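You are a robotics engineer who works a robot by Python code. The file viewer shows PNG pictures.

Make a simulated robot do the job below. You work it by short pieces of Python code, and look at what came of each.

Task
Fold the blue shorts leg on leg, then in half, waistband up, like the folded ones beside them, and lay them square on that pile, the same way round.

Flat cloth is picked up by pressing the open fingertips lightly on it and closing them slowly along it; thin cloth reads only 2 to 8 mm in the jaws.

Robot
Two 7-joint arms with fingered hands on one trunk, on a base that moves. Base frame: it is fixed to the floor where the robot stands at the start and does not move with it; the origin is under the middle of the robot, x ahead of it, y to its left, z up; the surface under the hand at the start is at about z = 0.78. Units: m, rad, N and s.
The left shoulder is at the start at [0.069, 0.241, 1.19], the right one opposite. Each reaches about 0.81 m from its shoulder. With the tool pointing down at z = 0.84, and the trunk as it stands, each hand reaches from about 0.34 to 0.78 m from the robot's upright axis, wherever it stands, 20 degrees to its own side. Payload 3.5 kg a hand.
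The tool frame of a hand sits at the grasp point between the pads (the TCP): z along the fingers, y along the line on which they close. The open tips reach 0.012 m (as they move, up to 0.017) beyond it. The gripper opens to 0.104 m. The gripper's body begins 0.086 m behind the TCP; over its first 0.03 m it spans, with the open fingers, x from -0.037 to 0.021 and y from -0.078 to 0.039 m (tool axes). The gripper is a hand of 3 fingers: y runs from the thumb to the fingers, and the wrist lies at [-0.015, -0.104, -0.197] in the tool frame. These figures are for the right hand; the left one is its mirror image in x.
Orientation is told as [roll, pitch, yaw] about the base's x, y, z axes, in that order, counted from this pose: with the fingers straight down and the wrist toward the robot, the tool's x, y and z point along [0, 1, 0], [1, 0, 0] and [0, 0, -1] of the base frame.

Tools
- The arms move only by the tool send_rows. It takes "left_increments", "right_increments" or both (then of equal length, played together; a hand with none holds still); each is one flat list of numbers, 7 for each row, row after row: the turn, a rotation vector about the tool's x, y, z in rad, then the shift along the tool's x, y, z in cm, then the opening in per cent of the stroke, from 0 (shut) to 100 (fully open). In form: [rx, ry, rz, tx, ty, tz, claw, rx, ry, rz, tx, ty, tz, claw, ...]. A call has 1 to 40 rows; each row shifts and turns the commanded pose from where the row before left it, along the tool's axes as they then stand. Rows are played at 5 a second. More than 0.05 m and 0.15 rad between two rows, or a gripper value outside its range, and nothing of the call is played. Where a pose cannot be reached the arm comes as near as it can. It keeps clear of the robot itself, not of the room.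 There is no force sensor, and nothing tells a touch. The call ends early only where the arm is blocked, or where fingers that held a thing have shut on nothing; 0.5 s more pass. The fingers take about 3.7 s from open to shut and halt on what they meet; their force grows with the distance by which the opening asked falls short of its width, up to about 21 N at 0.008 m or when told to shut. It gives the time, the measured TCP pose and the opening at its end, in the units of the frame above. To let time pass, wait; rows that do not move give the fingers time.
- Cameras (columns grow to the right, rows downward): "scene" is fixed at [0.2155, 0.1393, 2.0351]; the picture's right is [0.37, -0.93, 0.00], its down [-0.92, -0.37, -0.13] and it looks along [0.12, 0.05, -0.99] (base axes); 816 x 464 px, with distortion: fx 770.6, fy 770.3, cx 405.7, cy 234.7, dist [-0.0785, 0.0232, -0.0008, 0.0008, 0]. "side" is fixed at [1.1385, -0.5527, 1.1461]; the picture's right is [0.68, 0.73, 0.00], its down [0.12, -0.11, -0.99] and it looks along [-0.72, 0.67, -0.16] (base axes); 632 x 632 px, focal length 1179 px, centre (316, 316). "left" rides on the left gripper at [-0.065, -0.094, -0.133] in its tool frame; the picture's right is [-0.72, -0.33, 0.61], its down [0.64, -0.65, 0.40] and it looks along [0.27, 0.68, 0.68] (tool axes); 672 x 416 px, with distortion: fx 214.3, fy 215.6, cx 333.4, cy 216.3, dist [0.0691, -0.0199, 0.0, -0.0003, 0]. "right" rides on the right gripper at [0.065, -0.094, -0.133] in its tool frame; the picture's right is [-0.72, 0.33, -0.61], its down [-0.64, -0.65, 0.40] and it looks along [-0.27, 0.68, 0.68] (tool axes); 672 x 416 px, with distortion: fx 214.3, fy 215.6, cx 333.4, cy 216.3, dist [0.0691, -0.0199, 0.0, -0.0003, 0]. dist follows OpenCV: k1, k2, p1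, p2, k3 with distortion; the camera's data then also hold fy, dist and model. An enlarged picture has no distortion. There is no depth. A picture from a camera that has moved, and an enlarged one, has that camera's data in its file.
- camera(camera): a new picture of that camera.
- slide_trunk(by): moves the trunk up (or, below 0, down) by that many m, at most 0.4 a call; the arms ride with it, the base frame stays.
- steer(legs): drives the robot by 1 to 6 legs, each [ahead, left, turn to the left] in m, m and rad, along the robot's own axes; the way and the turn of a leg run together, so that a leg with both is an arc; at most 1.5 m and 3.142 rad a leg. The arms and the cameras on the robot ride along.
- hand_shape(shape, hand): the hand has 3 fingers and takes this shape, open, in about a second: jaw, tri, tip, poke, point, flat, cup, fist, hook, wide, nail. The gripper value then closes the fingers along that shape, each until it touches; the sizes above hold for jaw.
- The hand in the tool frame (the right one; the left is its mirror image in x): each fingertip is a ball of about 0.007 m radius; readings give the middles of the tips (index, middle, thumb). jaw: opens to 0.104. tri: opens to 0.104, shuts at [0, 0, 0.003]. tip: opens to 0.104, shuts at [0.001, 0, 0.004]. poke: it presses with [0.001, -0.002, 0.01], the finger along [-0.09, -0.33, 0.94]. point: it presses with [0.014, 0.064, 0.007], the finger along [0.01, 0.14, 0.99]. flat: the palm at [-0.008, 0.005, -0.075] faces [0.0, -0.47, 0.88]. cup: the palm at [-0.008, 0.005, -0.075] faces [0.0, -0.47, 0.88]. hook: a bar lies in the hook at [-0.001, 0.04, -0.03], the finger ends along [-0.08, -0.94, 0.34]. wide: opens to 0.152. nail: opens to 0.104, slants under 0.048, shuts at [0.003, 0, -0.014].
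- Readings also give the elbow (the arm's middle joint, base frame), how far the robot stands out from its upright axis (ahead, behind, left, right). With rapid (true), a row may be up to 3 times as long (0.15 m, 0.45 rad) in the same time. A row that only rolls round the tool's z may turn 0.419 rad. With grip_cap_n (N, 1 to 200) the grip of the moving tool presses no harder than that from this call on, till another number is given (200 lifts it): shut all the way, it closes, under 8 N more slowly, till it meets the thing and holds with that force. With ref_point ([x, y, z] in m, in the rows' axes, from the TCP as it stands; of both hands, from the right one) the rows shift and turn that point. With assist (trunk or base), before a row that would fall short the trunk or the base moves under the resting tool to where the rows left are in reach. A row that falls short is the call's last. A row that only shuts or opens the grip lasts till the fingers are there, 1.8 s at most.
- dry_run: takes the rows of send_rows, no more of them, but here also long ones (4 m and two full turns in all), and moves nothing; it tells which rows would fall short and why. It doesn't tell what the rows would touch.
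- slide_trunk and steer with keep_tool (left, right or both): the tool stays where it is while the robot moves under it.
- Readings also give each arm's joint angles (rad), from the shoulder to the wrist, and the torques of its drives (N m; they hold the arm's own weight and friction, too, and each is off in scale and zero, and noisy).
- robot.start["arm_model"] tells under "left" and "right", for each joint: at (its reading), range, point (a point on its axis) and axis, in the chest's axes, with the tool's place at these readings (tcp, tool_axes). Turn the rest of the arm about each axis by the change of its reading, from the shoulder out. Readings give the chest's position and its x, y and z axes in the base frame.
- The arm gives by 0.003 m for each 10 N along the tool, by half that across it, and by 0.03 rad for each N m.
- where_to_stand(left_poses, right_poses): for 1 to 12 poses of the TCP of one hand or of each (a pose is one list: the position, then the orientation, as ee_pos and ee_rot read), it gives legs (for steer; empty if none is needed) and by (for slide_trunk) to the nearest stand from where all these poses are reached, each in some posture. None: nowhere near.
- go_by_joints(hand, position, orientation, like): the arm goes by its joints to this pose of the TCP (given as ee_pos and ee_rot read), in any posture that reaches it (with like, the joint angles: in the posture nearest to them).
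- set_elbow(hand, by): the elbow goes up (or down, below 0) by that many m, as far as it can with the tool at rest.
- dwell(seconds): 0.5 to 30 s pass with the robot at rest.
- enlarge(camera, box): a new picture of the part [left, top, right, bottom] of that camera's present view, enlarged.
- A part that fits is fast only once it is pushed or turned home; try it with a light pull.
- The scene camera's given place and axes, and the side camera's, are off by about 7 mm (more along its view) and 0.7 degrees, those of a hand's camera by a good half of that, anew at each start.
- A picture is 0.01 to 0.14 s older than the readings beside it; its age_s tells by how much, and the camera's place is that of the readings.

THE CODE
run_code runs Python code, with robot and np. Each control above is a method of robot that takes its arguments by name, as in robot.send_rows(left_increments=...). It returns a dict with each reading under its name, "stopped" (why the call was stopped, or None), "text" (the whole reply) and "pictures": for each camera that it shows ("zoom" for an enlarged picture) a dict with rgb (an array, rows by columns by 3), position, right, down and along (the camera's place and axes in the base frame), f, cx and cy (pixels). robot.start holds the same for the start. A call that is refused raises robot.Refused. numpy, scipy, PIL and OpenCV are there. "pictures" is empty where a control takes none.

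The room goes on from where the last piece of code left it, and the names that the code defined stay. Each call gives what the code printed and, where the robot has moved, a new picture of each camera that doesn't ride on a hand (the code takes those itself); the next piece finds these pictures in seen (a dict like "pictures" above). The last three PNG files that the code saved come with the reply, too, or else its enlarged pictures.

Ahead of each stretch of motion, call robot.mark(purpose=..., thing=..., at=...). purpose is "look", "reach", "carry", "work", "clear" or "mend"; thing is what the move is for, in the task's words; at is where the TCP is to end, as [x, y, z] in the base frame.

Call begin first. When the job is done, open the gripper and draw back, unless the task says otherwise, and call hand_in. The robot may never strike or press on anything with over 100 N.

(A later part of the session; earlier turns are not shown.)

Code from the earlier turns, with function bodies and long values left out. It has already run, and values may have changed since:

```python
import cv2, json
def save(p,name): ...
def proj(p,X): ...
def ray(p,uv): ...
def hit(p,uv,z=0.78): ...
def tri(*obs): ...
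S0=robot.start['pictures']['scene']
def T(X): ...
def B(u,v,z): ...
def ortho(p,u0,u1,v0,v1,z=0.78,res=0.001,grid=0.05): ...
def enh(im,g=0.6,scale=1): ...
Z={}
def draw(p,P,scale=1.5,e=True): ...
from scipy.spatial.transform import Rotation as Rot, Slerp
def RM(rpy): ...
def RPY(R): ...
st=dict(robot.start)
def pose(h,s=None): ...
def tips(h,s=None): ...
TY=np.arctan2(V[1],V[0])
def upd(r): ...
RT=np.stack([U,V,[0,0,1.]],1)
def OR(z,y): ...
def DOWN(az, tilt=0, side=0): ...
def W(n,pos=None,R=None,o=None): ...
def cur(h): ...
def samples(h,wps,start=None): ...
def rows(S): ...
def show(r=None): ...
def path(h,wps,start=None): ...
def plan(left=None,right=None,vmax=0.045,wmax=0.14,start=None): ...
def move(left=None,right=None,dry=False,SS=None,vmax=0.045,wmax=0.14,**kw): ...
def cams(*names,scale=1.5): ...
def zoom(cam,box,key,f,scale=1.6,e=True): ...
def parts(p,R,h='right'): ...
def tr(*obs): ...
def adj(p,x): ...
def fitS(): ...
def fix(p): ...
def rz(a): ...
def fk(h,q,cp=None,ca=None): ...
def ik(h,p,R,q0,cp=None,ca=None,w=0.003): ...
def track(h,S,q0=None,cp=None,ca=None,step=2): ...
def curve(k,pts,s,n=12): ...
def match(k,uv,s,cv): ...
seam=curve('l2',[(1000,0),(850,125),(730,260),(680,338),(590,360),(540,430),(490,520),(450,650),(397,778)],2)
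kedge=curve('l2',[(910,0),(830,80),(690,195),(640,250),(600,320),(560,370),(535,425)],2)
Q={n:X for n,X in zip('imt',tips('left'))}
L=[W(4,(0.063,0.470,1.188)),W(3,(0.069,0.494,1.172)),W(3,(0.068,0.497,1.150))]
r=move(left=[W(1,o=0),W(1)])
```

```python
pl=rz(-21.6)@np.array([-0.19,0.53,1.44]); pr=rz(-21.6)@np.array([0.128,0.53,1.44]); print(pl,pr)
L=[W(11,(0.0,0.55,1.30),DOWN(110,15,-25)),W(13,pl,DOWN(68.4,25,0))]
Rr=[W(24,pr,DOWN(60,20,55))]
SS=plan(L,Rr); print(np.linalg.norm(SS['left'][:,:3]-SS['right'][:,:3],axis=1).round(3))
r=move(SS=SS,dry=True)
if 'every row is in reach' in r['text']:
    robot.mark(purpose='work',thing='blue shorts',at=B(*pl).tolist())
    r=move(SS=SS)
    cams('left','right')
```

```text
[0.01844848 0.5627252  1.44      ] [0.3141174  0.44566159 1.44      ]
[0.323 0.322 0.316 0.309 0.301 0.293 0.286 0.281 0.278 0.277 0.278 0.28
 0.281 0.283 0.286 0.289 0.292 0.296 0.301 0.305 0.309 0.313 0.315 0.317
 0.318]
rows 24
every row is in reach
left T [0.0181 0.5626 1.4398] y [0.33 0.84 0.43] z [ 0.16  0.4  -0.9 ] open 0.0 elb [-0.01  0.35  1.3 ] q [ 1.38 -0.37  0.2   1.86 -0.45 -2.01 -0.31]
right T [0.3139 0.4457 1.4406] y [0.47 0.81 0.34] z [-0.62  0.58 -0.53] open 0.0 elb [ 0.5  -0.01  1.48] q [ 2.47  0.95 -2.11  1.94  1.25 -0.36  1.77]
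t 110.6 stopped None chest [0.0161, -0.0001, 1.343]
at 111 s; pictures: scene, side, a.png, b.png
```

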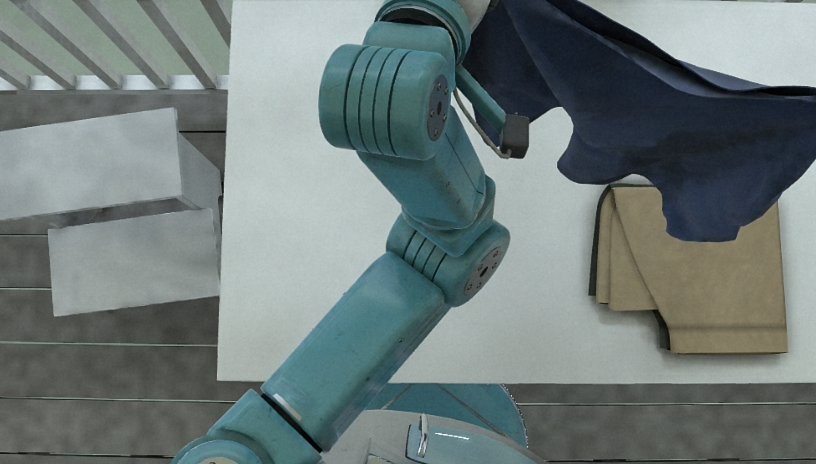

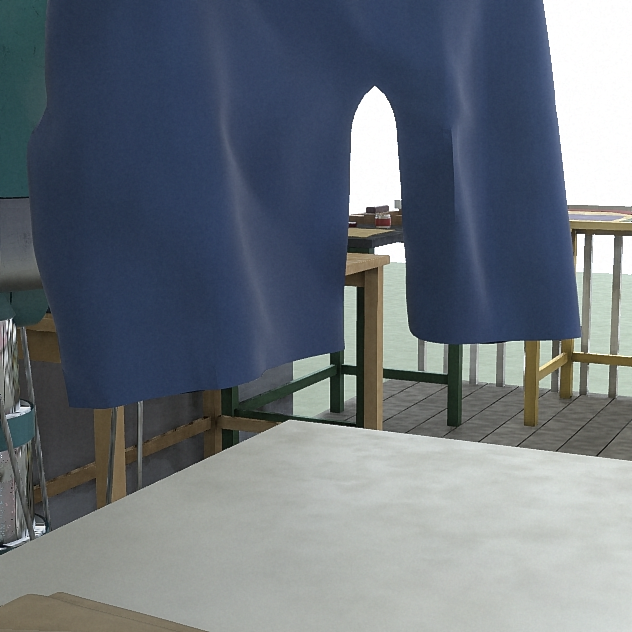

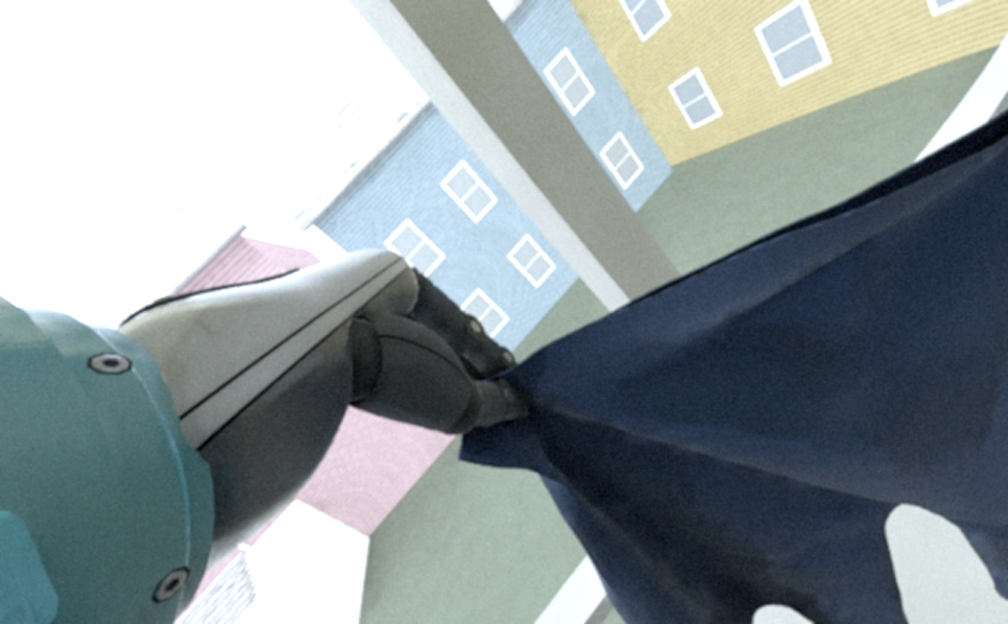

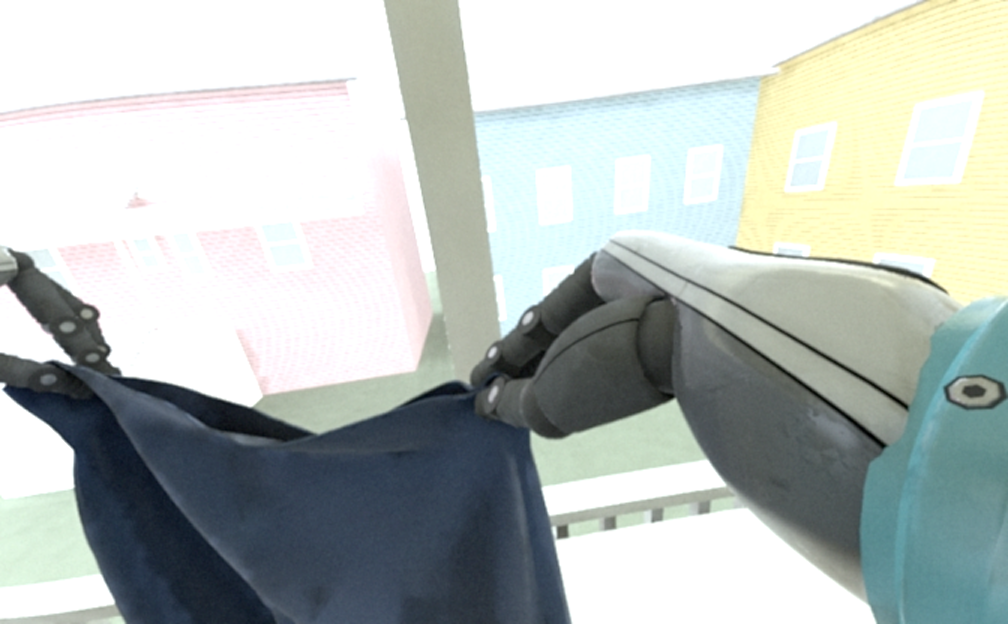

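```python
robot.mark(purpose='carry',thing='blue shorts',at=B(-0.19,0.53,1.29).tolist())
r=upd(robot.steer(legs=[[0,0,0.374]])); print(r['stopped'],r['robot x, y, heading']); show()
r=upd(robot.slide_trunk(by=-0.14)); print(r['stopped'],r['chest axes'],r['stands out']); show()
cams('left','right')
```

```text
None [0.0006, 0.0007, 0.365]
left T [-0.1846  0.5315  1.4398] y [0.   0.9  0.43] z [ 0.01  0.43 -0.9 ] open 0.0 elb [-0.13  0.32  1.3 ] q [ 1.38 -0.37  0.2   1.86 -0.45 -2.01 -0.31]
right T [0.1336 0.5286 1.4406] y [0.15 0.93 0.34] z [-0.78  0.32 -0.53] open 0.0 elb [0.47 0.17 1.48] q [ 2.47  0.95 -2.11  1.94  1.25 -0.37  1.77]
t 113.1 stopped None chest [0.0151, 0.0053, 1.343]
None [[0.9316, 0.3585, -0.06], [-0.3591, 0.9333, 0.0], [0.056, 0.0216, 0.9982]] [0.57, 0.24, 0.31, 0.55]
left T [-0.1853  0.5324  1.4053] y [0.   0.9  0.43] z [ 0.01  0.43 -0.9 ] open 0.0 elb [-0.12  0.32  1.27] q [ 1.4  -0.41  0.22  1.88 -0.5  -2.01 -0.35]
right T [0.1331 0.5287 1.4073] y [0.15 0.93 0.34] z [-0.78  0.32 -0.53] open 0.0 elb [0.48 0.17 1.44] q [ 2.5   0.97 -2.1   1.96  1.24 -0.38  1.78]
t 114.3 stopped None chest [0.0202, 0.0078, 1.3088]
at 115 s; pictures: scene, side, a.png, b.png
```

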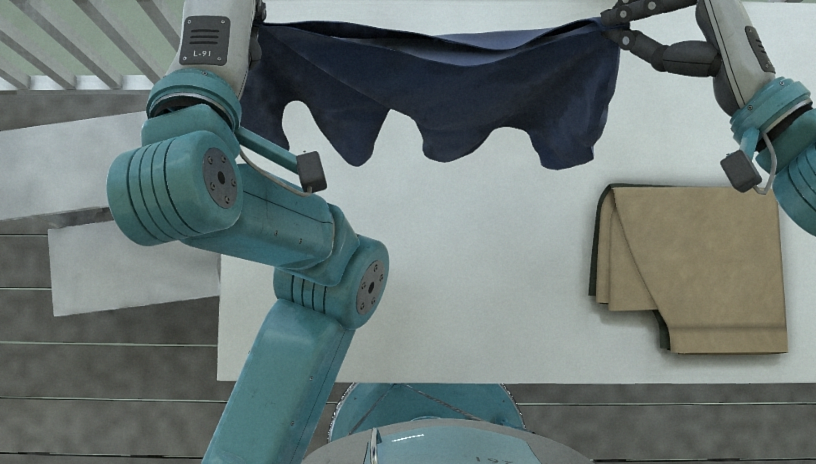

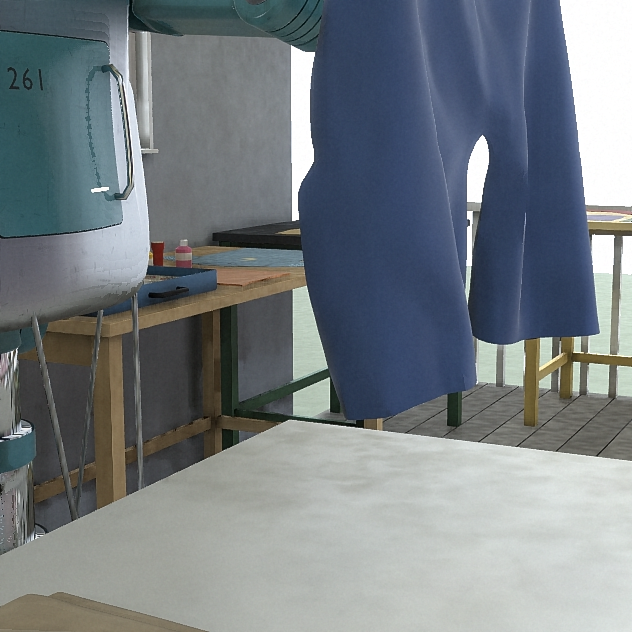

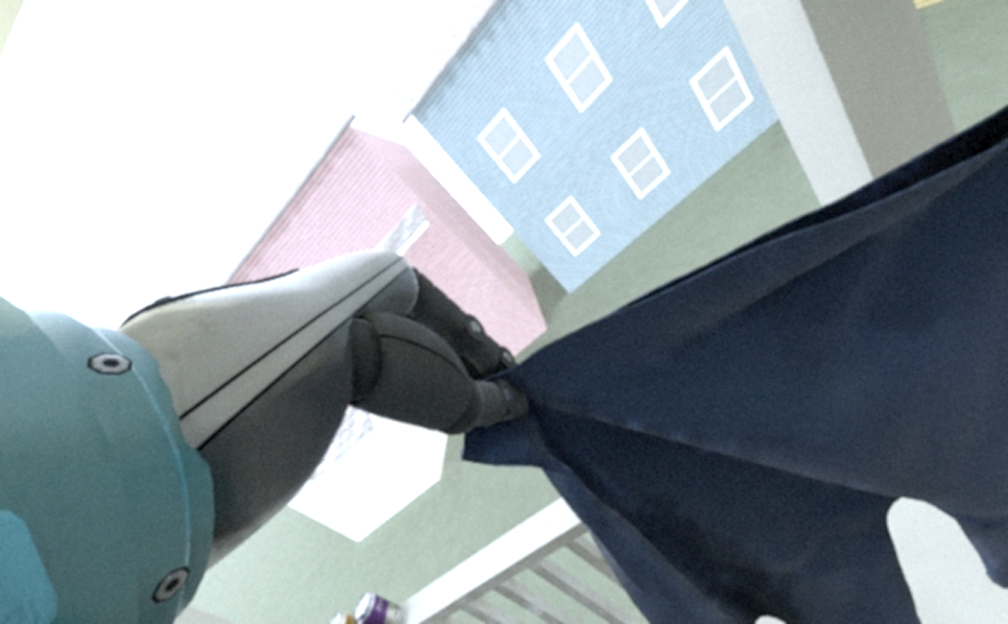

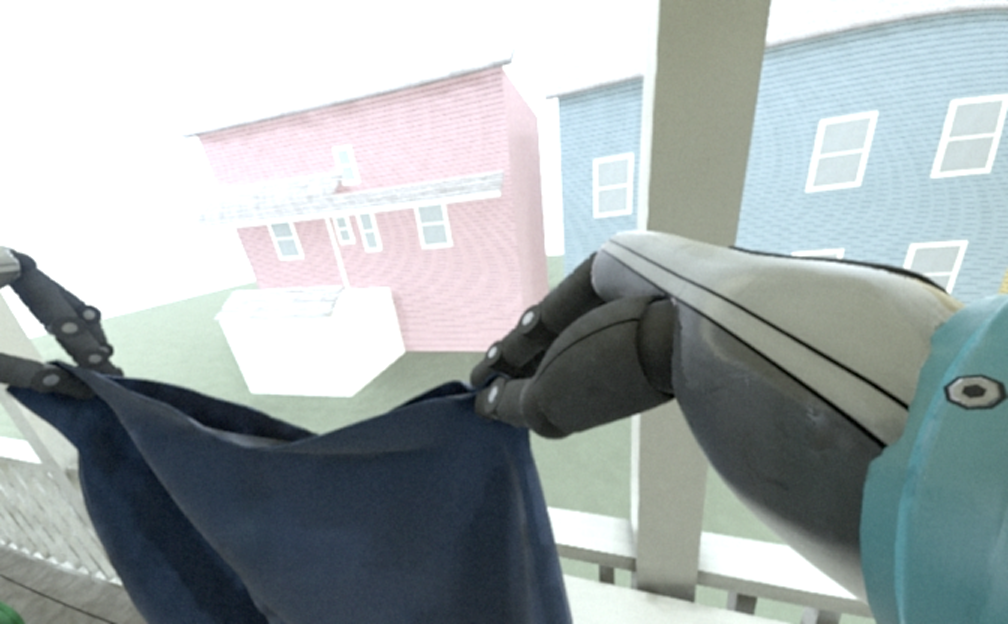

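```python
p=robot.start['pictures']['right']
for uv in[(283,165),(303,175),(100,67),(420,232)]: print(T(hit(p,uv,0.778)).round(3))
uL,uR=-0.196,0.134
def laypath(vf=0.80,ve=0.295):
    L=[W(16,(uL,vf,1.255),DOWN(90,65,0)),W(5,(uL,vf-0.075,1.19),DOWN(90,58,0)),W(15,(uL,ve+0.10,0.87),DOWN(72,25,0)),W(6,(uL,ve,0.80),DOWN(62,18,0))]
    Rr=[W(16,(uR,vf,1.255),DOWN(62,40,55)),W(5,(uR,vf-0.075,1.19),DOWN(72,35,55)),W(15,(uR,ve+0.10,0.87),DOWN(140,30,22)),W(6,(uR,ve,0.80),DOWN(170,27,5))]
    return L,Rr
for vf in[0.80,0.77]:
    L,Rr=laypath(vf); r=move(L,Rr,dry=True)
print(parts((uL,0.295,0.8),DOWN(62,18,0),'left'),parts((uR,0.295,0.8),DOWN(170,27,5)))
```

```text
[0.268 0.854 0.778]
[0.341 0.856 0.778]
[-0.145  0.855  0.778]
[1.009 0.885 0.778]
rows 42
every row is in reach
rows 42
every row is in reach
{'wrist': array([-0.284,  0.161,  0.955]), 'cam': array([-0.2  ,  0.149,  0.897])} {'wrist': array([0.318, 0.295, 0.926]), 'cam': array([0.269, 0.217, 0.88 ])}
at 118 s; pictures: scene, side
```

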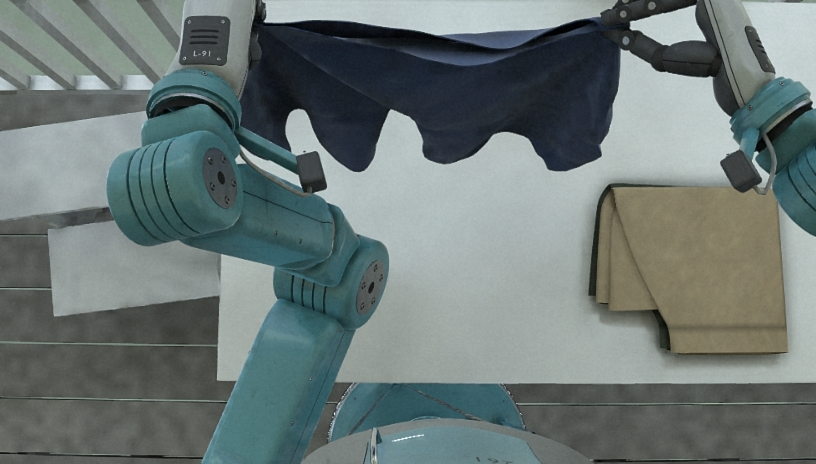

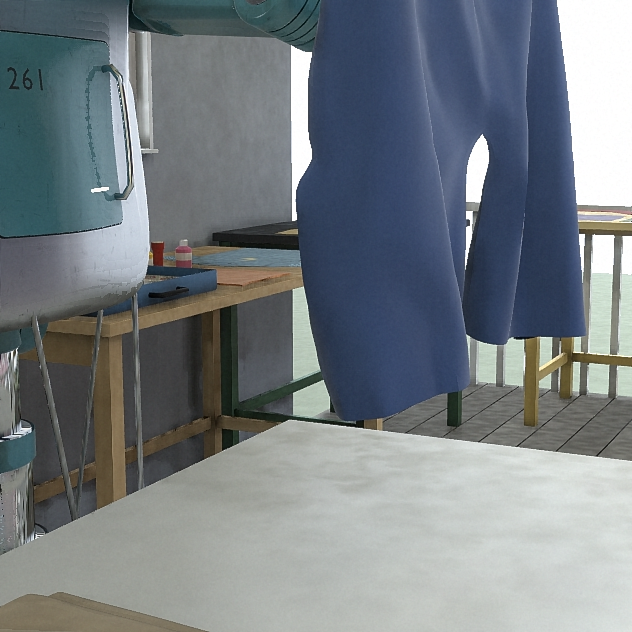

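```python
uL,uR=-0.189,0.140
vf,ve=0.80,0.295
L=[W(18,(uL,vf,1.265),DOWN(90,65,0)),W(6,(uL,vf-0.085,1.195),DOWN(90,58,0)),W(16,(uL,ve+0.085,0.865),DOWN(76,25,0)),W(7,(uL,ve,0.806),DOWN(68,18,0))]
Rr=[W(18,(uR,vf,1.265),DOWN(62,40,55)),W(6,(uR,vf-0.085,1.195),DOWN(72,35,55)),W(16,(uR,ve+0.085,0.865),DOWN(142,30,22)),W(7,(uR,ve,0.806),DOWN(170,27,5))]
SS=plan(L,Rr);print(len(SS['left']))
r=move(SS=SS,dry=True)
if 'every row is in reach' in r['text']:
    robot.mark(purpose='carry',thing='blue shorts',at=B(uL,ve,0.806).tolist())
    r=move(SS={h:s[:19] for h,s in SS.items()})
    if not r['stopped']:
        r=move(SS={h:s[18:] for h,s in SS.items()})
    cams('left','right')
```

```text
48
rows 47
every row is in reach
left T [-0.1882  0.8005  1.2648] y [0.   0.43 0.9 ] z [ 0.    0.9  -0.43] open 0.0 elb [-0.25  0.31  1.17] q [ 1.07  0.05 -0.22  1.   -0.5  -0.26  0.68]
right T [0.1397 0.8    1.2639] y [0.36 0.68 0.64] z [-0.55  0.71 -0.44] open 0.0 elb [0.32 0.33 1.27] q [ 1.49  0.35 -1.37  0.83 -0.22 -0.23  2.26]
t 125.2 stopped None chest [0.0205, 0.0079, 1.3086]
left T [-0.1866  0.2949  0.8067] y [0.35 0.88 0.31] z [ 0.12  0.29 -0.95] open 0.0 elb [-0.4  -0.06  1.08] q [-0.47  0.61 -0.43  2.   -0.33 -0.36  0.7 ]
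right T [0.1387 0.294  0.8063] y [-0.87  0.16  0.46] z [-0.47 -0.01 -0.89] open 0.0 elb [0.45 0.1  1.09] q [ 0.29  0.83 -1.    1.51 -0.91  0.72  1.33]
t 131.6 stopped None chest [0.0203, 0.0078, 1.3085]
at 132 s; pictures: scene, side, a.png, b.png
```

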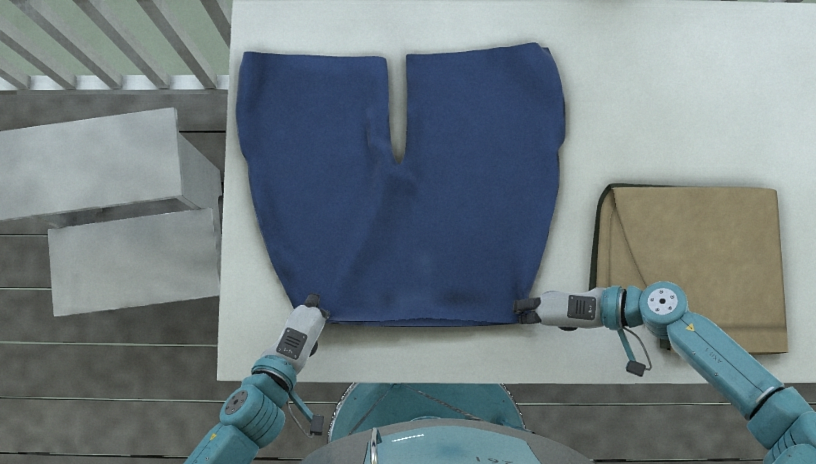

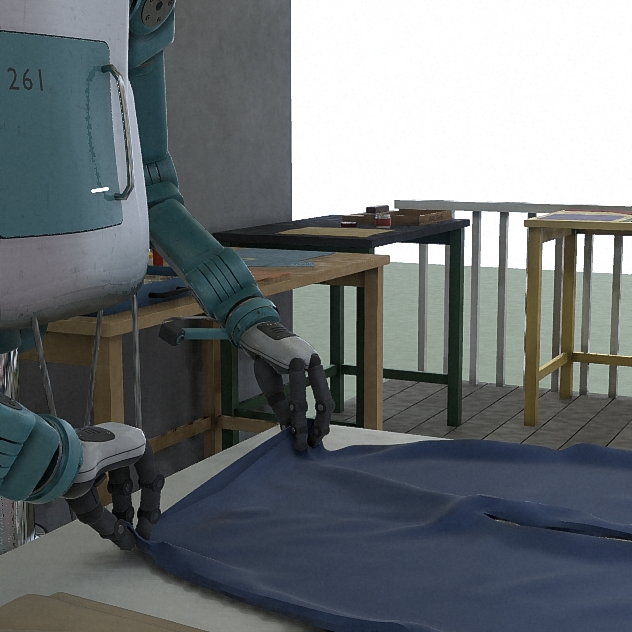

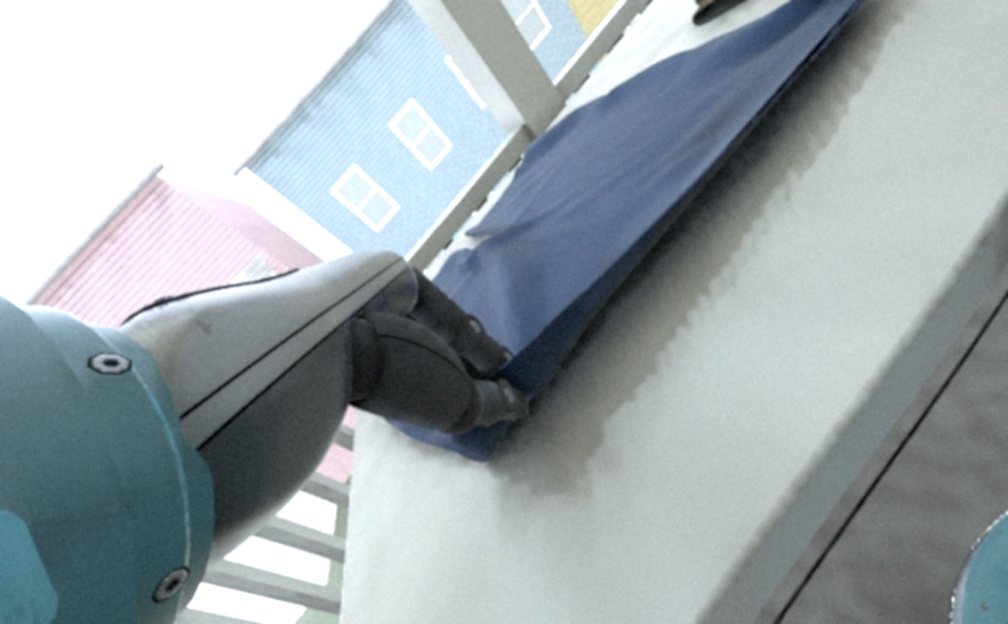

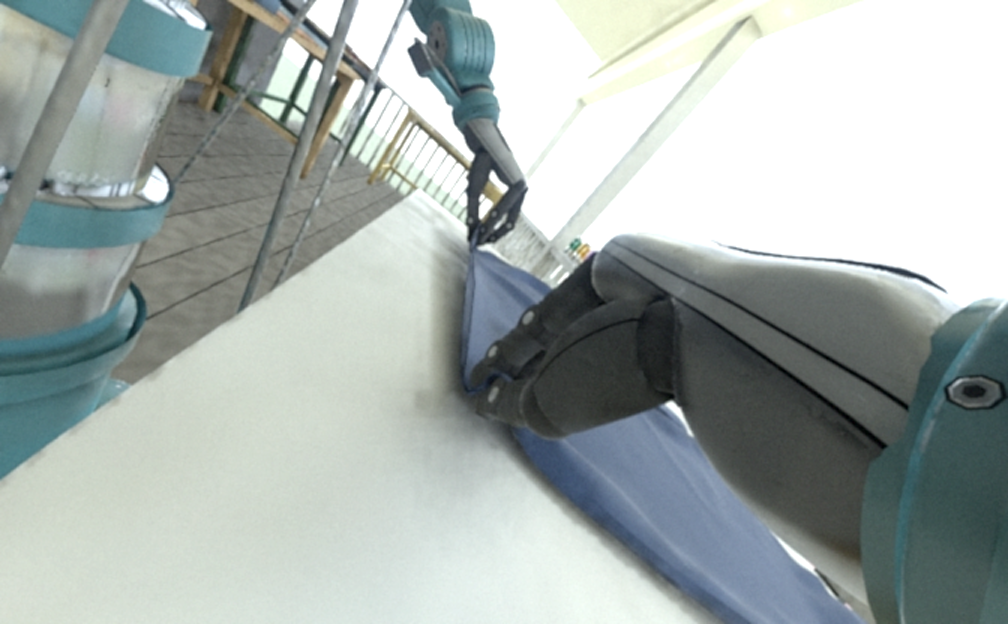

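```python
def omap(f='a',box=(-0.40,0.32,0.20,0.84),res=0.0007,z=0.785,zoombox=None,key='top'):
    c=proj(fix(S0),[B(u,v,z) for u in box[:2] for v in box[2:]])
    bx=[int(max(0,c[:,0].min()-4)),int(max(0,c[:,1].min()-4)),int(min(816,c[:,0].max()+4)),int(min(464,c[:,1].max()+4))]
    r=robot.enlarge(camera='scene',box=bx); Z[key]=r['pictures']['zoom']; p=fix(Z[key]); p['rgb']=enh(p['rgb'],0.75)
    save(ortho(p,*box,z=z,res=res),f+'.png')
omap()
zoom('scene',[480,30,620,180],'k','b',1.5)
zoom('scene',[220,30,420,200],'k2','c',1.5)
```

```text
at 132 s; pictures: a.png, b.png, c.png
```

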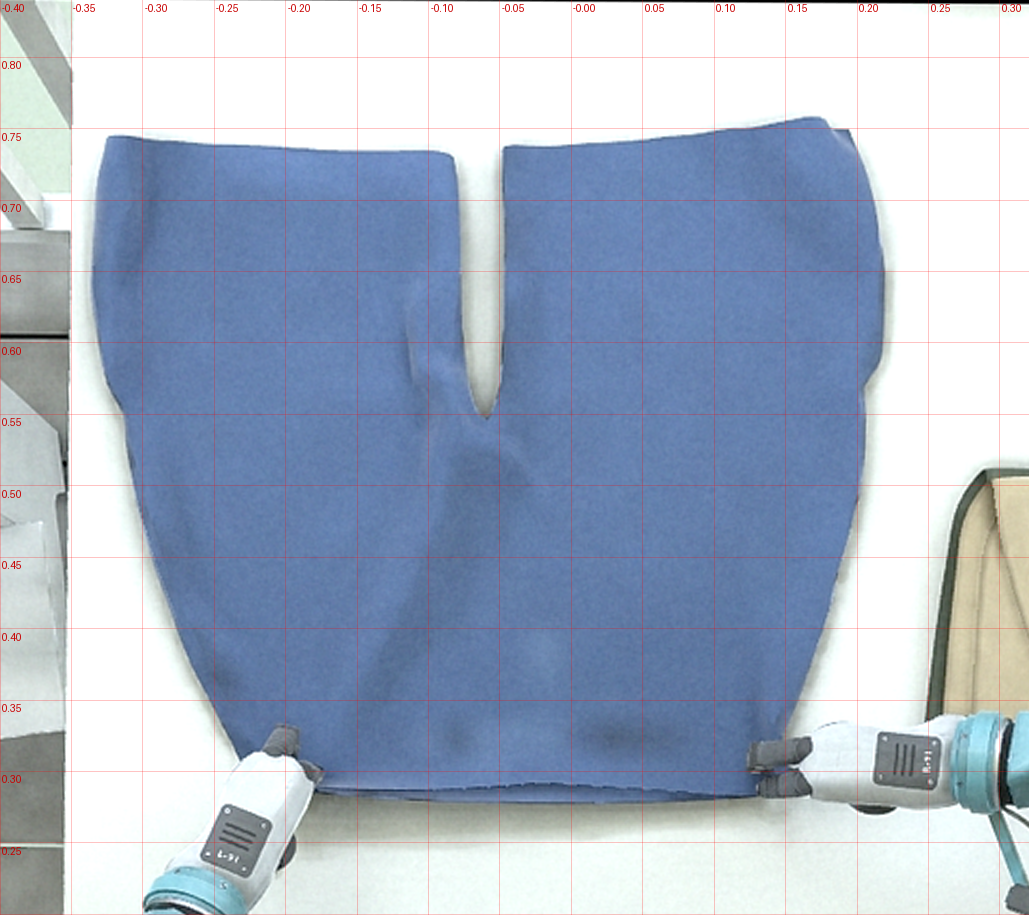

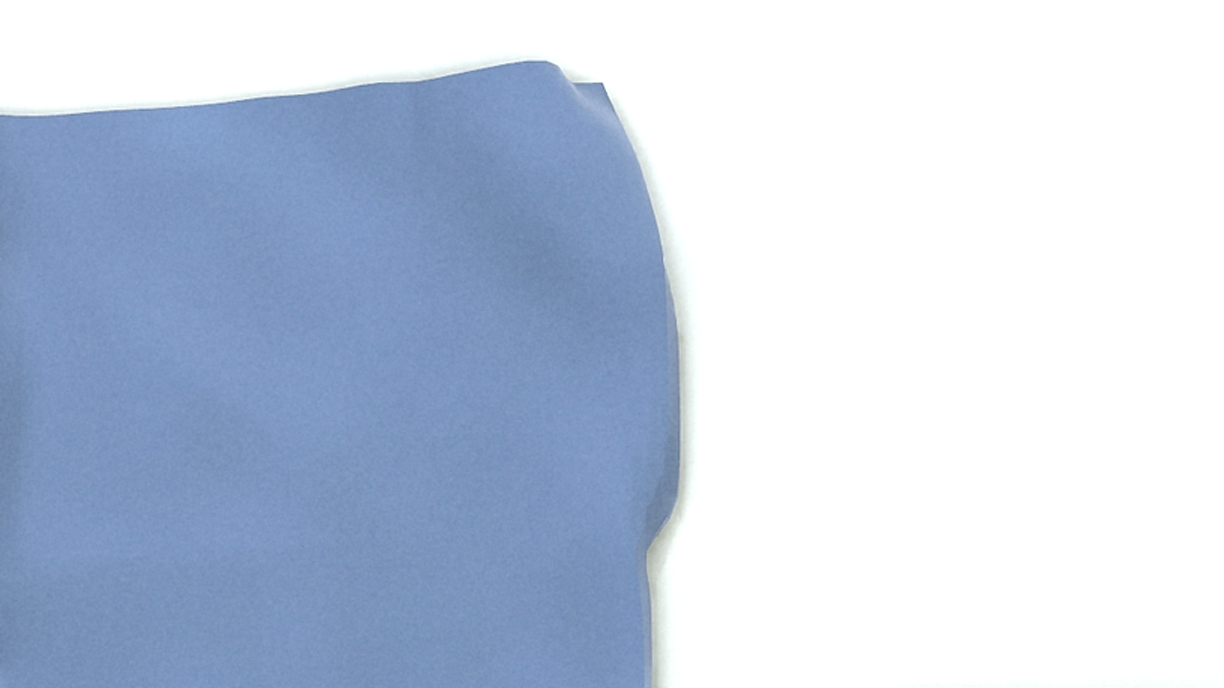

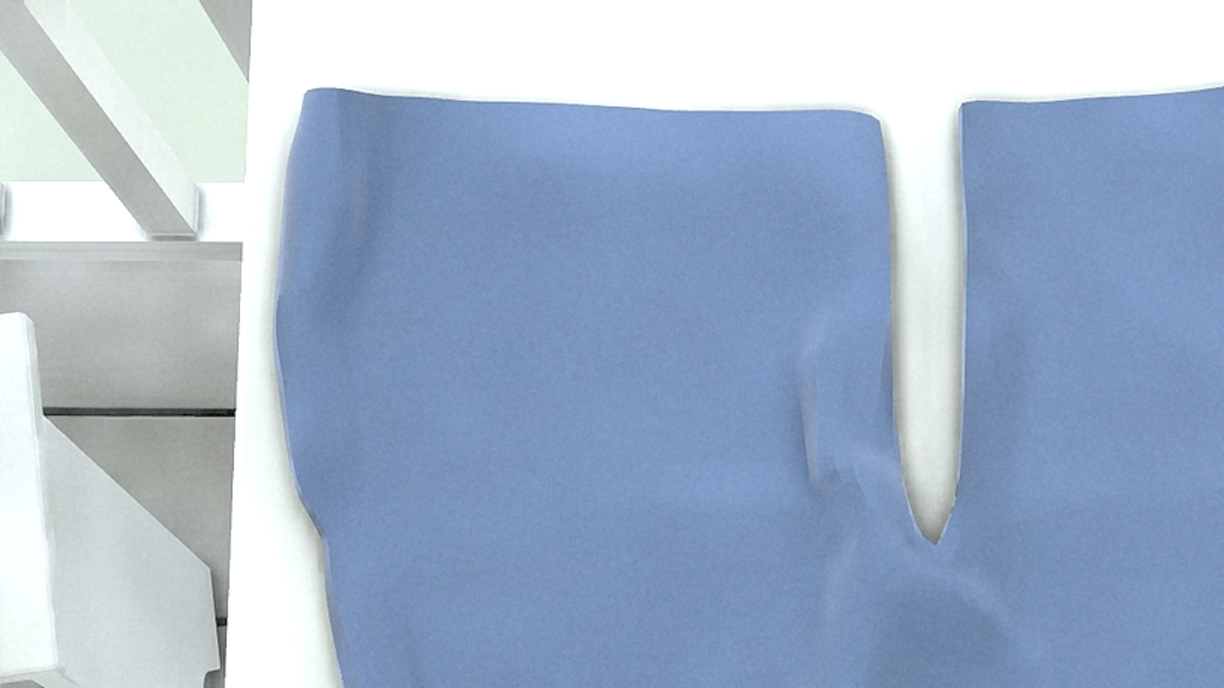

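```python
r=robot.enlarge(camera='scene',box=[195,365,255,400]); Z['t1']=r['pictures']['zoom']; save(Z['t1']['rgb'],'a.png')
r=robot.enlarge(camera='side',box=[240,380,350,470]); Z['t2']=r['pictures']['zoom']; save(Z['t2']['rgb'],'b.png')
print(T(hit(fix(S0),(217.6,381),0.778)))
X,e=tri((fix(S0),(217.6,381)),(fix(robot.start['pictures']['side']),(290.5,420)));print(T(X),e)
def P6(p,R): return np.r_[B(*p),RPY(R)].tolist()
lp=[P6((0.19,0.705,0.79),DOWN(10,0,28)),P6((-0.05,0.705,0.97),DOWN(10,5,20)),P6((-0.305,0.70,0.81),DOWN(10,25,15))]
print((RT.T@DOWN(10,0,28))[:,2])
rp=[P6((0.139,0.294,0.806),DOWN(170,27,5)),P6((-0.04,0.294,0.93),DOWN(180,10,0)),P6((-0.21,0.293,0.81),DOWN(180,0,0))]
r=robot.where_to_stand(left_poses=lp,right_poses=rp);print(r['text'])
```

```text
[-0.35549457  0.19080935  0.778     ]
[-0.35590697  0.19224008  0.77941606] [0.0015522221218771633, 0.001552222121876928]
[-0.08152288  0.46233923 -0.88294759]
legs: None
by: None
at 132 s; pictures: scene, side, a.png, b.png
```

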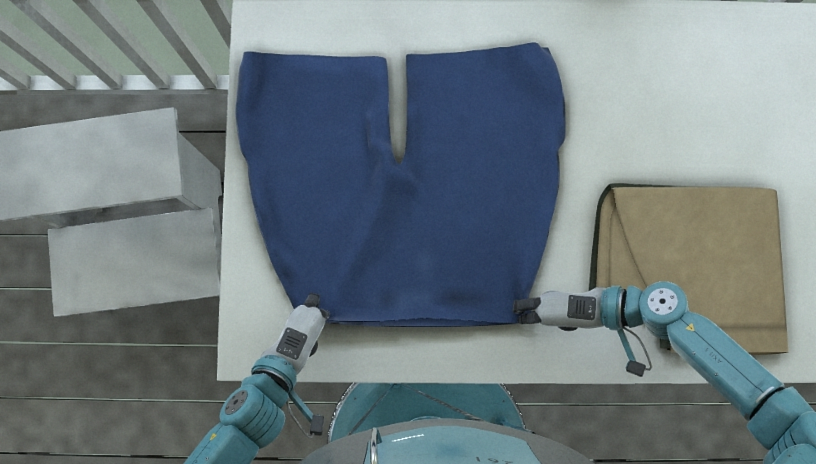

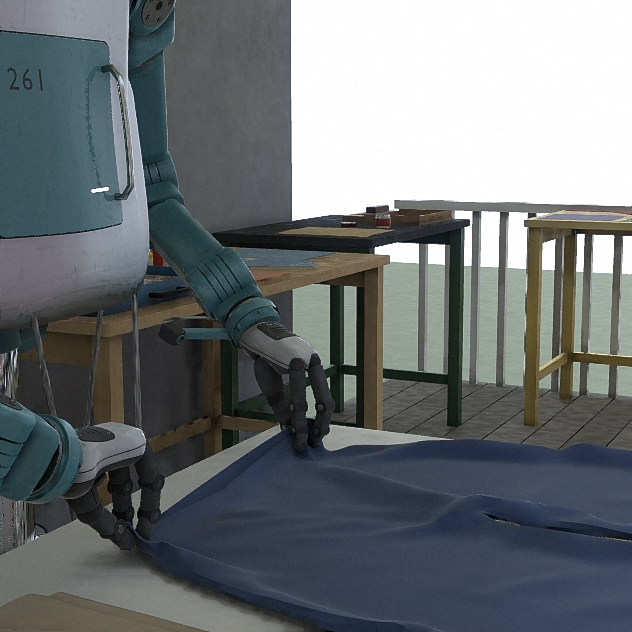

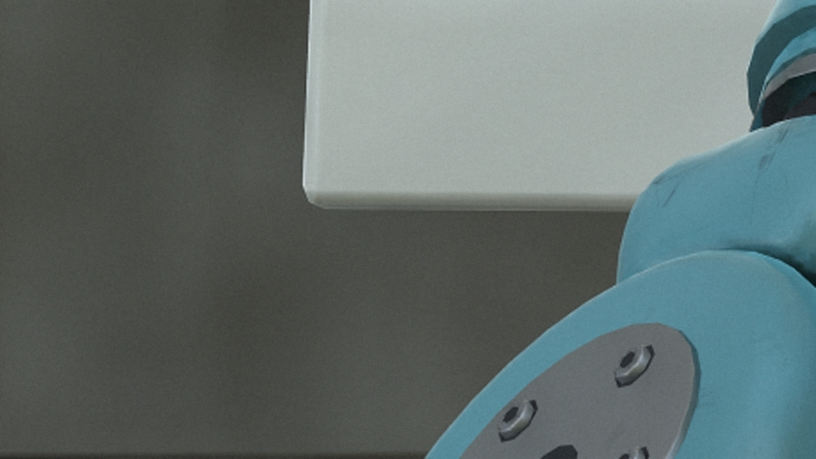

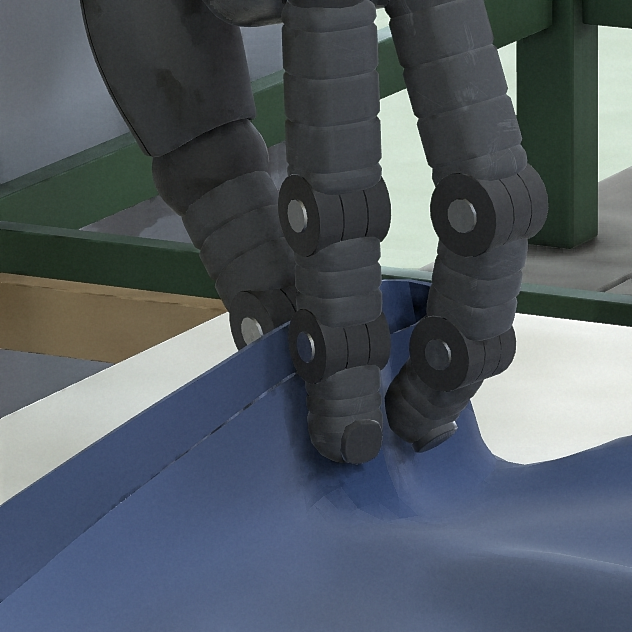

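```python
def chest(u0,v0,hd,z):
    x=np.interp(z,[1.1,1.193,1.309,1.343],[0.075,0.0497,0.0217,0.016]);pt=np.interp(z,[1.1,1.193,1.309,1.343],[0.21,0.138,0.060,0.0446])
    Rz=Rot.from_euler('z',TY+np.radians(hd)).as_matrix();C=Rz@Rot.from_euler('y',pt).as_matrix()
    return B(u0,v0,0)+Rz@np.array([x,0,z]),C.T
def wd(h,p,R,cp,ca):
    s=1 if h=='right' else -1
    w=B(*p)+R@np.array([-0.015*s,-0.104,-0.197]);sh=cp+ca.T@np.array([0.02,-0.2405*s,0]);return np.linalg.norm(w-sh),(ca@(w-cp))
LP=[((0.19,0.705,0.79),DOWN(10,0,28)),((-0.05,0.705,0.97),DOWN(10,5,20)),((-0.305,0.70,0.81),DOWN(10,25,15))]
RP=[((0.139,0.294,0.806),DOWN(170,27,5)),((-0.04,0.294,0.93),DOWN(180,10,0)),((-0.21,0.293,0.81),DOWN(180,0,0))]
qL0=np.array([0.9,0.6,-0.6,1.2,0.5,-0.8,0]);qR0=np.array(st['right_joint angles'])
for u0,v0,hd in[(0,0,-22),(0,0,-30),(0,0.03,-22),(0,0.03,-28),(-0.03,0.03,-30),(0.03,0.02,-22)]:
    cp,ca=chest(u0,v0,hd,1.193);out=[]
    for h,PP_,q in(('left',LP,qL0),('right',RP,qR0)):
        for p,R in PP_:
            q,e,m=ik(h,B(*p),R,q,cp,ca);d,wc=wd(h,p,R,cp,ca);out.append('%s d%.3f e%.3f m%.2f'%(h[0],d,e,m))
    print(u0,v0,hd,out,'wrist in chest',wc.round(2),q.round(2))
```

```text
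0 0 -22 ['l d0.586 e0.003 m0.23', 'l d0.480 e0.000 m0.73', 'l d0.606 e0.015 m0.17', 'r d0.417 e0.000 m0.77', 'r d0.377 e0.000 m0.17', 'r d0.521 e0.027 m0.03'] wrist in chest [ 0.22  0.21 -0.16] [ 0.88 -0.37 -1.57  1.34 -2.21  0.96  2.81]
0 0 -30 ['l d0.554 e0.000 m0.66', 'l d0.453 e0.000 m0.93', 'l d0.597 e0.009 m0.18', 'r d0.445 e0.000 m0.89', 'r d0.406 e0.000 m0.28', 'r d0.539 e0.050 m0.03'] wrist in chest [ 0.19  0.25 -0.16] [ 0.75 -0.37 -1.57  1.38 -2.26  0.96  2.69]
0 0.03 -22 ['l d0.563 e0.000 m0.46', 'l d0.450 e0.000 m0.85', 'l d0.582 e0.001 m0.33', 'r d0.395 e0.000 m0.66', 'r d0.351 e0.000 m0.10', 'r d0.502 e0.020 m0.03'] wrist in chest [ 0.19  0.2  -0.16] [ 0.8  -0.37 -1.57  1.4  -2.3   1.04  2.86]
0 0.03 -28 ['l d0.539 e0.000 m0.67', 'l d0.430 e0.000 m0.83', 'l d0.576 e0.000 m0.49', 'r d0.415 e0.000 m0.76', 'r d0.372 e0.000 m0.18', 'r d0.515 e0.036 m0.03'] wrist in chest [ 0.17  0.22 -0.16] [ 0.71 -0.37 -1.57  1.43 -2.33  1.03  2.75]
-0.03 0.03 -30 ['l d0.548 e0.000 m0.62', 'l d0.425 e0.000 m0.81', 'l d0.559 e0.000 m0.64', 'r d0.429 e0.000 m0.83', 'r d0.368 e0.000 m0.25', 'r d0.500 e0.022 m0.03'] wrist in chest [ 0.18  0.2  -0.16] [ 0.75 -0.37 -1.57  1.43 -2.27  1.08  2.73]
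0.03 0.02 -22 ['l d0.556 e0.000 m0.55', 'l d0.459 e0.000 m0.86', 'l d0.605 e0.015 m0.17', 'r d0.398 e0.000 m0.68', 'r d0.373 e0.000 m0.09', 'r d0.529 e0.042 m0.03'] wrist in chest [ 0.19  0.23 -0.16] [ 0.77 -0.37 -1.57  1.38 -2.33  0.95  2.84]
at 132 s; pictures: none, as the robot has not moved
```

```python
for u0,v0,hd,zc in[(0,0.01,-26,1.193),(-0.04,0.02,-30,1.193),(-0.12,0.0,-28,1.193),(-0.17,0,-28,1.193),(0,0,0,1.193),(-0.1,0,-10,1.193)]:
    cp,ca=chest(u0,v0,hd,zc);print('stand',u0,v0,hd)
    for az,tl_,sd in[(180,0,0),(180,-15,0),(180,20,0),(200,15,0),(180,20,15),(200,25,15),(160,20,0)]:
        q=qR0.copy()
        for p,R in RP[:2]+[((-0.21,0.293,0.81),DOWN(az,tl_,sd))]: q,e,m=ik('right',B(*p),R,q,cp,ca)
        d,wc=wd('right',p,R,cp,ca);el=ca@(fk('right',q,cp,ca)[2][3]-cp)
        print('   ',az,tl_,sd,'d%.3f e%.3f m%.2f'%(d,e,m),wc.round(2),el.round(2),q.round(2))
```

```text
stand 0 0.01 -26
    180 0 0 d0.524 e0.036 m0.03 [ 0.2   0.23 -0.16] [ 0.21 -0.1  -0.19] [ 0.79 -0.37 -1.57  1.38 -2.26  0.98  2.77]
    180 -15 0 d0.556 e0.070 m0.03 [ 0.17  0.27 -0.14] [ 0.21 -0.1  -0.19] [ 0.77 -0.37 -1.57  1.45 -2.4   1.15  2.85]
    180 20 0 d0.504 e0.000 m0.05 [ 0.23  0.17 -0.2 ] [ 0.21 -0.11 -0.19] [ 0.77 -0.36 -1.55  1.25 -1.95  0.75  2.45]
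    200 15 0 d0.550 e0.032 m0.03 [ 0.26  0.22 -0.19] [ 0.23 -0.1  -0.17] [ 0.87 -0.37 -1.57  1.2  -1.67  0.88  2.09]
    180 20 15 d0.546 e0.019 m0.03 [ 0.27  0.2  -0.21] [ 0.22 -0.1  -0.18] [ 0.86 -0.37 -1.57  1.11 -1.54  0.8   2.3 ]
    200 25 15 d0.604 e0.054 m0.03 [ 0.32  0.24 -0.22] [ 0.23 -0.1  -0.17] [ 0.9  -0.37 -1.57  1.04 -1.27  0.95  1.9 ]
    160 20 0 d0.471 e0.000 m0.03 [ 0.18  0.15 -0.21] [ 0.16 -0.13 -0.24] [ 0.53 -0.28 -1.48  1.46 -2.62  0.78  2.97]
stand -0.04 0.02 -30
    180 0 0 d0.500 e0.019 m0.03 [ 0.19  0.2  -0.16] [ 0.21 -0.1  -0.19] [ 0.8  -0.37 -1.57  1.41 -2.22  1.07  2.71]
    180 -15 0 d0.529 e0.053 m0.03 [ 0.16  0.25 -0.15] [ 0.21 -0.1  -0.2 ] [ 0.75 -0.37 -1.57  1.48 -2.39  1.25  2.79]
    180 20 0 d0.486 e0.000 m0.13 [ 0.23  0.15 -0.2 ] [ 0.22 -0.13 -0.2 ] [ 0.78 -0.27 -1.55  1.37 -1.92  0.8   2.42]
    200 15 0 d0.531 e0.017 m0.03 [ 0.26  0.2  -0.19] [ 0.23 -0.1  -0.17] [ 0.88 -0.37 -1.57  1.2  -1.63  0.98  2.05]
    180 20 15 d0.529 e0.004 m0.03 [ 0.27  0.18 -0.21] [ 0.23 -0.1  -0.18] [ 0.86 -0.37 -1.56  1.11 -1.5   0.91  2.24]
    200 25 15 d0.588 e0.041 m0.03 [ 0.31  0.22 -0.22] [ 0.23 -0.1  -0.17] [ 0.9  -0.37 -1.57  1.04 -1.26  1.06  1.87]
    160 20 0 d0.449 e0.000 m0.06 [ 0.18  0.12 -0.21] [ 0.18 -0.15 -0.24] [ 0.56 -0.19 -1.51  1.58 -2.55  0.8   2.94]
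stand -0.12 0.0 -28
    180 0 0 d0.465 e0.000 m0.19 [ 0.25  0.13 -0.15] [ 0.26 -0.15 -0.16] [ 0.98 -0.22 -1.57  1.49 -2.03  1.07  2.7 ]
    180 -15 0 d0.487 e0.004 m0.03 [ 0.22  0.18 -0.14] [ 0.25 -0.1  -0.15] [ 0.99 -0.37 -1.58  1.39 -2.15  1.32  2.79]
    180 20 0 d0.460 e0.000 m0.36 [ 0.29  0.08 -0.2 ] [ 0.24 -0.2  -0.2 ] [ 0.83 -0.05 -1.45  1.52 -1.8   0.85  2.33]
    200 15 0 d0.505 e0.000 m0.18 [ 0.32  0.13 -0.18] [ 0.25 -0.15 -0.17] [ 0.92 -0.23 -1.43  1.25 -1.58  1.15  1.96]
    180 20 15 d0.506 e0.000 m0.23 [ 0.33  0.11 -0.2 ] [ 0.24 -0.16 -0.19] [ 0.85 -0.17 -1.37  1.24 -1.54  1.08  2.19]
    200 25 15 d0.565 e0.006 m0.03 [ 0.37  0.15 -0.21] [ 0.25 -0.1  -0.14] [ 1.02 -0.37 -1.54  0.8  -1.09  1.29  1.7 ]
    160 20 0 d0.418 e0.000 m0.20 [ 0.23  0.06 -0.2 ] [ 0.2  -0.22 -0.25] [ 0.6   0.02 -1.37  1.74 -2.38  0.84  2.8 ]
stand -0.17 0 -28
    180 0 0 d0.442 e0.000 m0.33 [ 0.28  0.09 -0.15] [ 0.27 -0.19 -0.16] [ 0.98 -0.07 -1.51  1.62 -2.    1.11  2.65]
    180 -15 0 d0.460 e0.000 m0.17 [ 0.25  0.14 -0.13] [ 0.27 -0.14 -0.13] [ 1.09 -0.23 -1.61  1.52 -2.06  1.28  2.81]
    180 20 0 d0.444 e0.000 m0.49 [ 0.31  0.03 -0.19] [ 0.25 -0.24 -0.2 ] [ 0.83  0.09 -1.4   1.61 -1.73  0.9   2.26]
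    200 15 0 d0.487 e0.000 m0.32 [ 0.34  0.08 -0.17] [ 0.26 -0.19 -0.17] [ 0.94 -0.08 -1.41  1.36 -1.54  1.18  1.94]
    180 20 15 d0.491 e0.000 m0.36 [ 0.35  0.06 -0.2 ] [ 0.25 -0.2  -0.19] [ 0.87 -0.04 -1.35  1.34 -1.48  1.11  2.16]
    200 25 15 d0.550 e0.000 m0.12 [ 0.39  0.11 -0.21] [ 0.25 -0.13 -0.16] [ 0.92 -0.28 -1.29  0.87 -1.35  1.48  1.73]
    160 20 0 d0.400 e0.000 m0.29 [ 0.26  0.01 -0.2 ] [ 0.2  -0.26 -0.24] [ 0.61  0.15 -1.3   1.83 -2.27  0.85  2.71]
stand 0 0 0
    180 0 0 d0.459 e0.000 m0.07 [ 0.28  0.11 -0.15] [ 0.22 -0.16 -0.21] [ 0.72 -0.18 -1.24  1.53 -2.49  1.23  2.93]
    180 -15 0 d0.494 e0.000 m0.03 [ 0.28  0.16 -0.13] [ 0.22 -0.11 -0.18] [ 0.81 -0.36 -1.27  1.32 -2.52  1.44  2.97]
    180 20 0 d0.438 e0.000 m0.32 [ 0.29  0.04 -0.2 ] [ 0.19 -0.21 -0.25] [ 0.55 -0.01 -1.15  1.64 -2.37  0.89  2.69]
    200 15 0 d0.478 e0.000 m0.27 [ 0.34  0.07 -0.18] [ 0.22 -0.18 -0.22] [ 0.69 -0.13 -1.11  1.42 -2.05  1.12  2.28]
    180 20 15 d0.474 e0.000 m0.31 [ 0.34  0.05 -0.2 ] [ 0.2  -0.19 -0.24] [ 0.58 -0.09 -1.02  1.44 -2.04  1.03  2.51]
    200 25 15 d0.529 e0.000 m0.15 [ 0.4   0.07 -0.21] [ 0.21 -0.14 -0.21] [ 0.68 -0.26 -0.88  1.07 -1.8   1.31  2.  ]
    160 20 0 d0.413 e0.009 m0.03 [ 0.23  0.05 -0.2 ] [ 0.13 -0.2  -0.28] [ 0.31 -0.06 -1.07  1.76 -2.83  0.9   2.97]
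stand -0.1 0 -10
    180 0 0 d0.422 e0.000 m0.11 [ 0.28  0.06 -0.15] [ 0.25 -0.22 -0.2 ] [ 0.84  0.01 -1.37  1.73 -2.28  1.18  2.9 ]
    180 -15 0 d0.449 e0.000 m0.03 [ 0.26  0.11 -0.13] [ 0.25 -0.16 -0.18] [ 0.9  -0.17 -1.4   1.58 -2.33  1.44  2.97]
    180 20 0 d0.412 e0.000 m0.43 [ 0.29 -0.   -0.2 ] [ 0.21 -0.27 -0.23] [ 0.67  0.18 -1.26  1.77 -2.1   0.85  2.58]
    200 15 0 d0.454 e0.000 m0.45 [ 0.34  0.04 -0.18] [ 0.24 -0.23 -0.2 ] [ 0.81  0.05 -1.27  1.55 -1.79  1.09  2.21]
    180 20 15 d0.455 e0.000 m0.50 [ 0.34  0.01 -0.2 ] [ 0.23 -0.24 -0.22] [ 0.72  0.09 -1.19  1.55 -1.76  1.01  2.43]
    200 25 15 d0.513 e0.000 m0.32 [ 0.4   0.04 -0.21] [ 0.24 -0.19 -0.2 ] [ 0.77 -0.08 -1.1   1.19 -1.53  1.33  1.97]
    160 20 0 d0.378 e0.000 m0.04 [ 0.24 -0.01 -0.2 ] [ 0.15 -0.26 -0.27] [ 0.41  0.16 -1.17  1.93 -2.66  0.89  2.96]
at 132 s; pictures: none, as the robot has not moved
```

```python
L=[W(2,(-0.186,0.293,0.804),None,14),W(4,(-0.188,0.284,0.806),None,36),W(4,(-0.192,0.275,0.85),None,50),W(10,(-0.15,0.46,1.06),DOWN(45,5,15),55)]
r=move(left=L,dry=True)
if 'every row is in reach' in r['text']:
    robot.mark(purpose='clear',thing='left waistband corner of the blue shorts',at=B(-0.15,0.46,1.06).tolist())
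    r=move(left=L)
    omap()
```

```text
rows 20
every row is in reach
left T [-0.1504  0.4605  1.0587] y [0.7  0.71 0.08] z [-0.13  0.24 -0.96] open 0.0559 elb [-0.42  0.21  1.12] q [ 0.7   0.7  -0.69  2.2   0.67 -1.41  0.14]
right T [0.1403 0.2946 0.8058] y [-0.88  0.16  0.45] z [-0.46 -0.01 -0.89] open 0.0 elb [0.45 0.1  1.1 ] q [ 0.29  0.83 -1.    1.51 -0.91  0.72  1.33]
t 136.1 stopped None chest [0.0203, 0.0077, 1.3087]
at 136 s; pictures: scene, side, a.png
```

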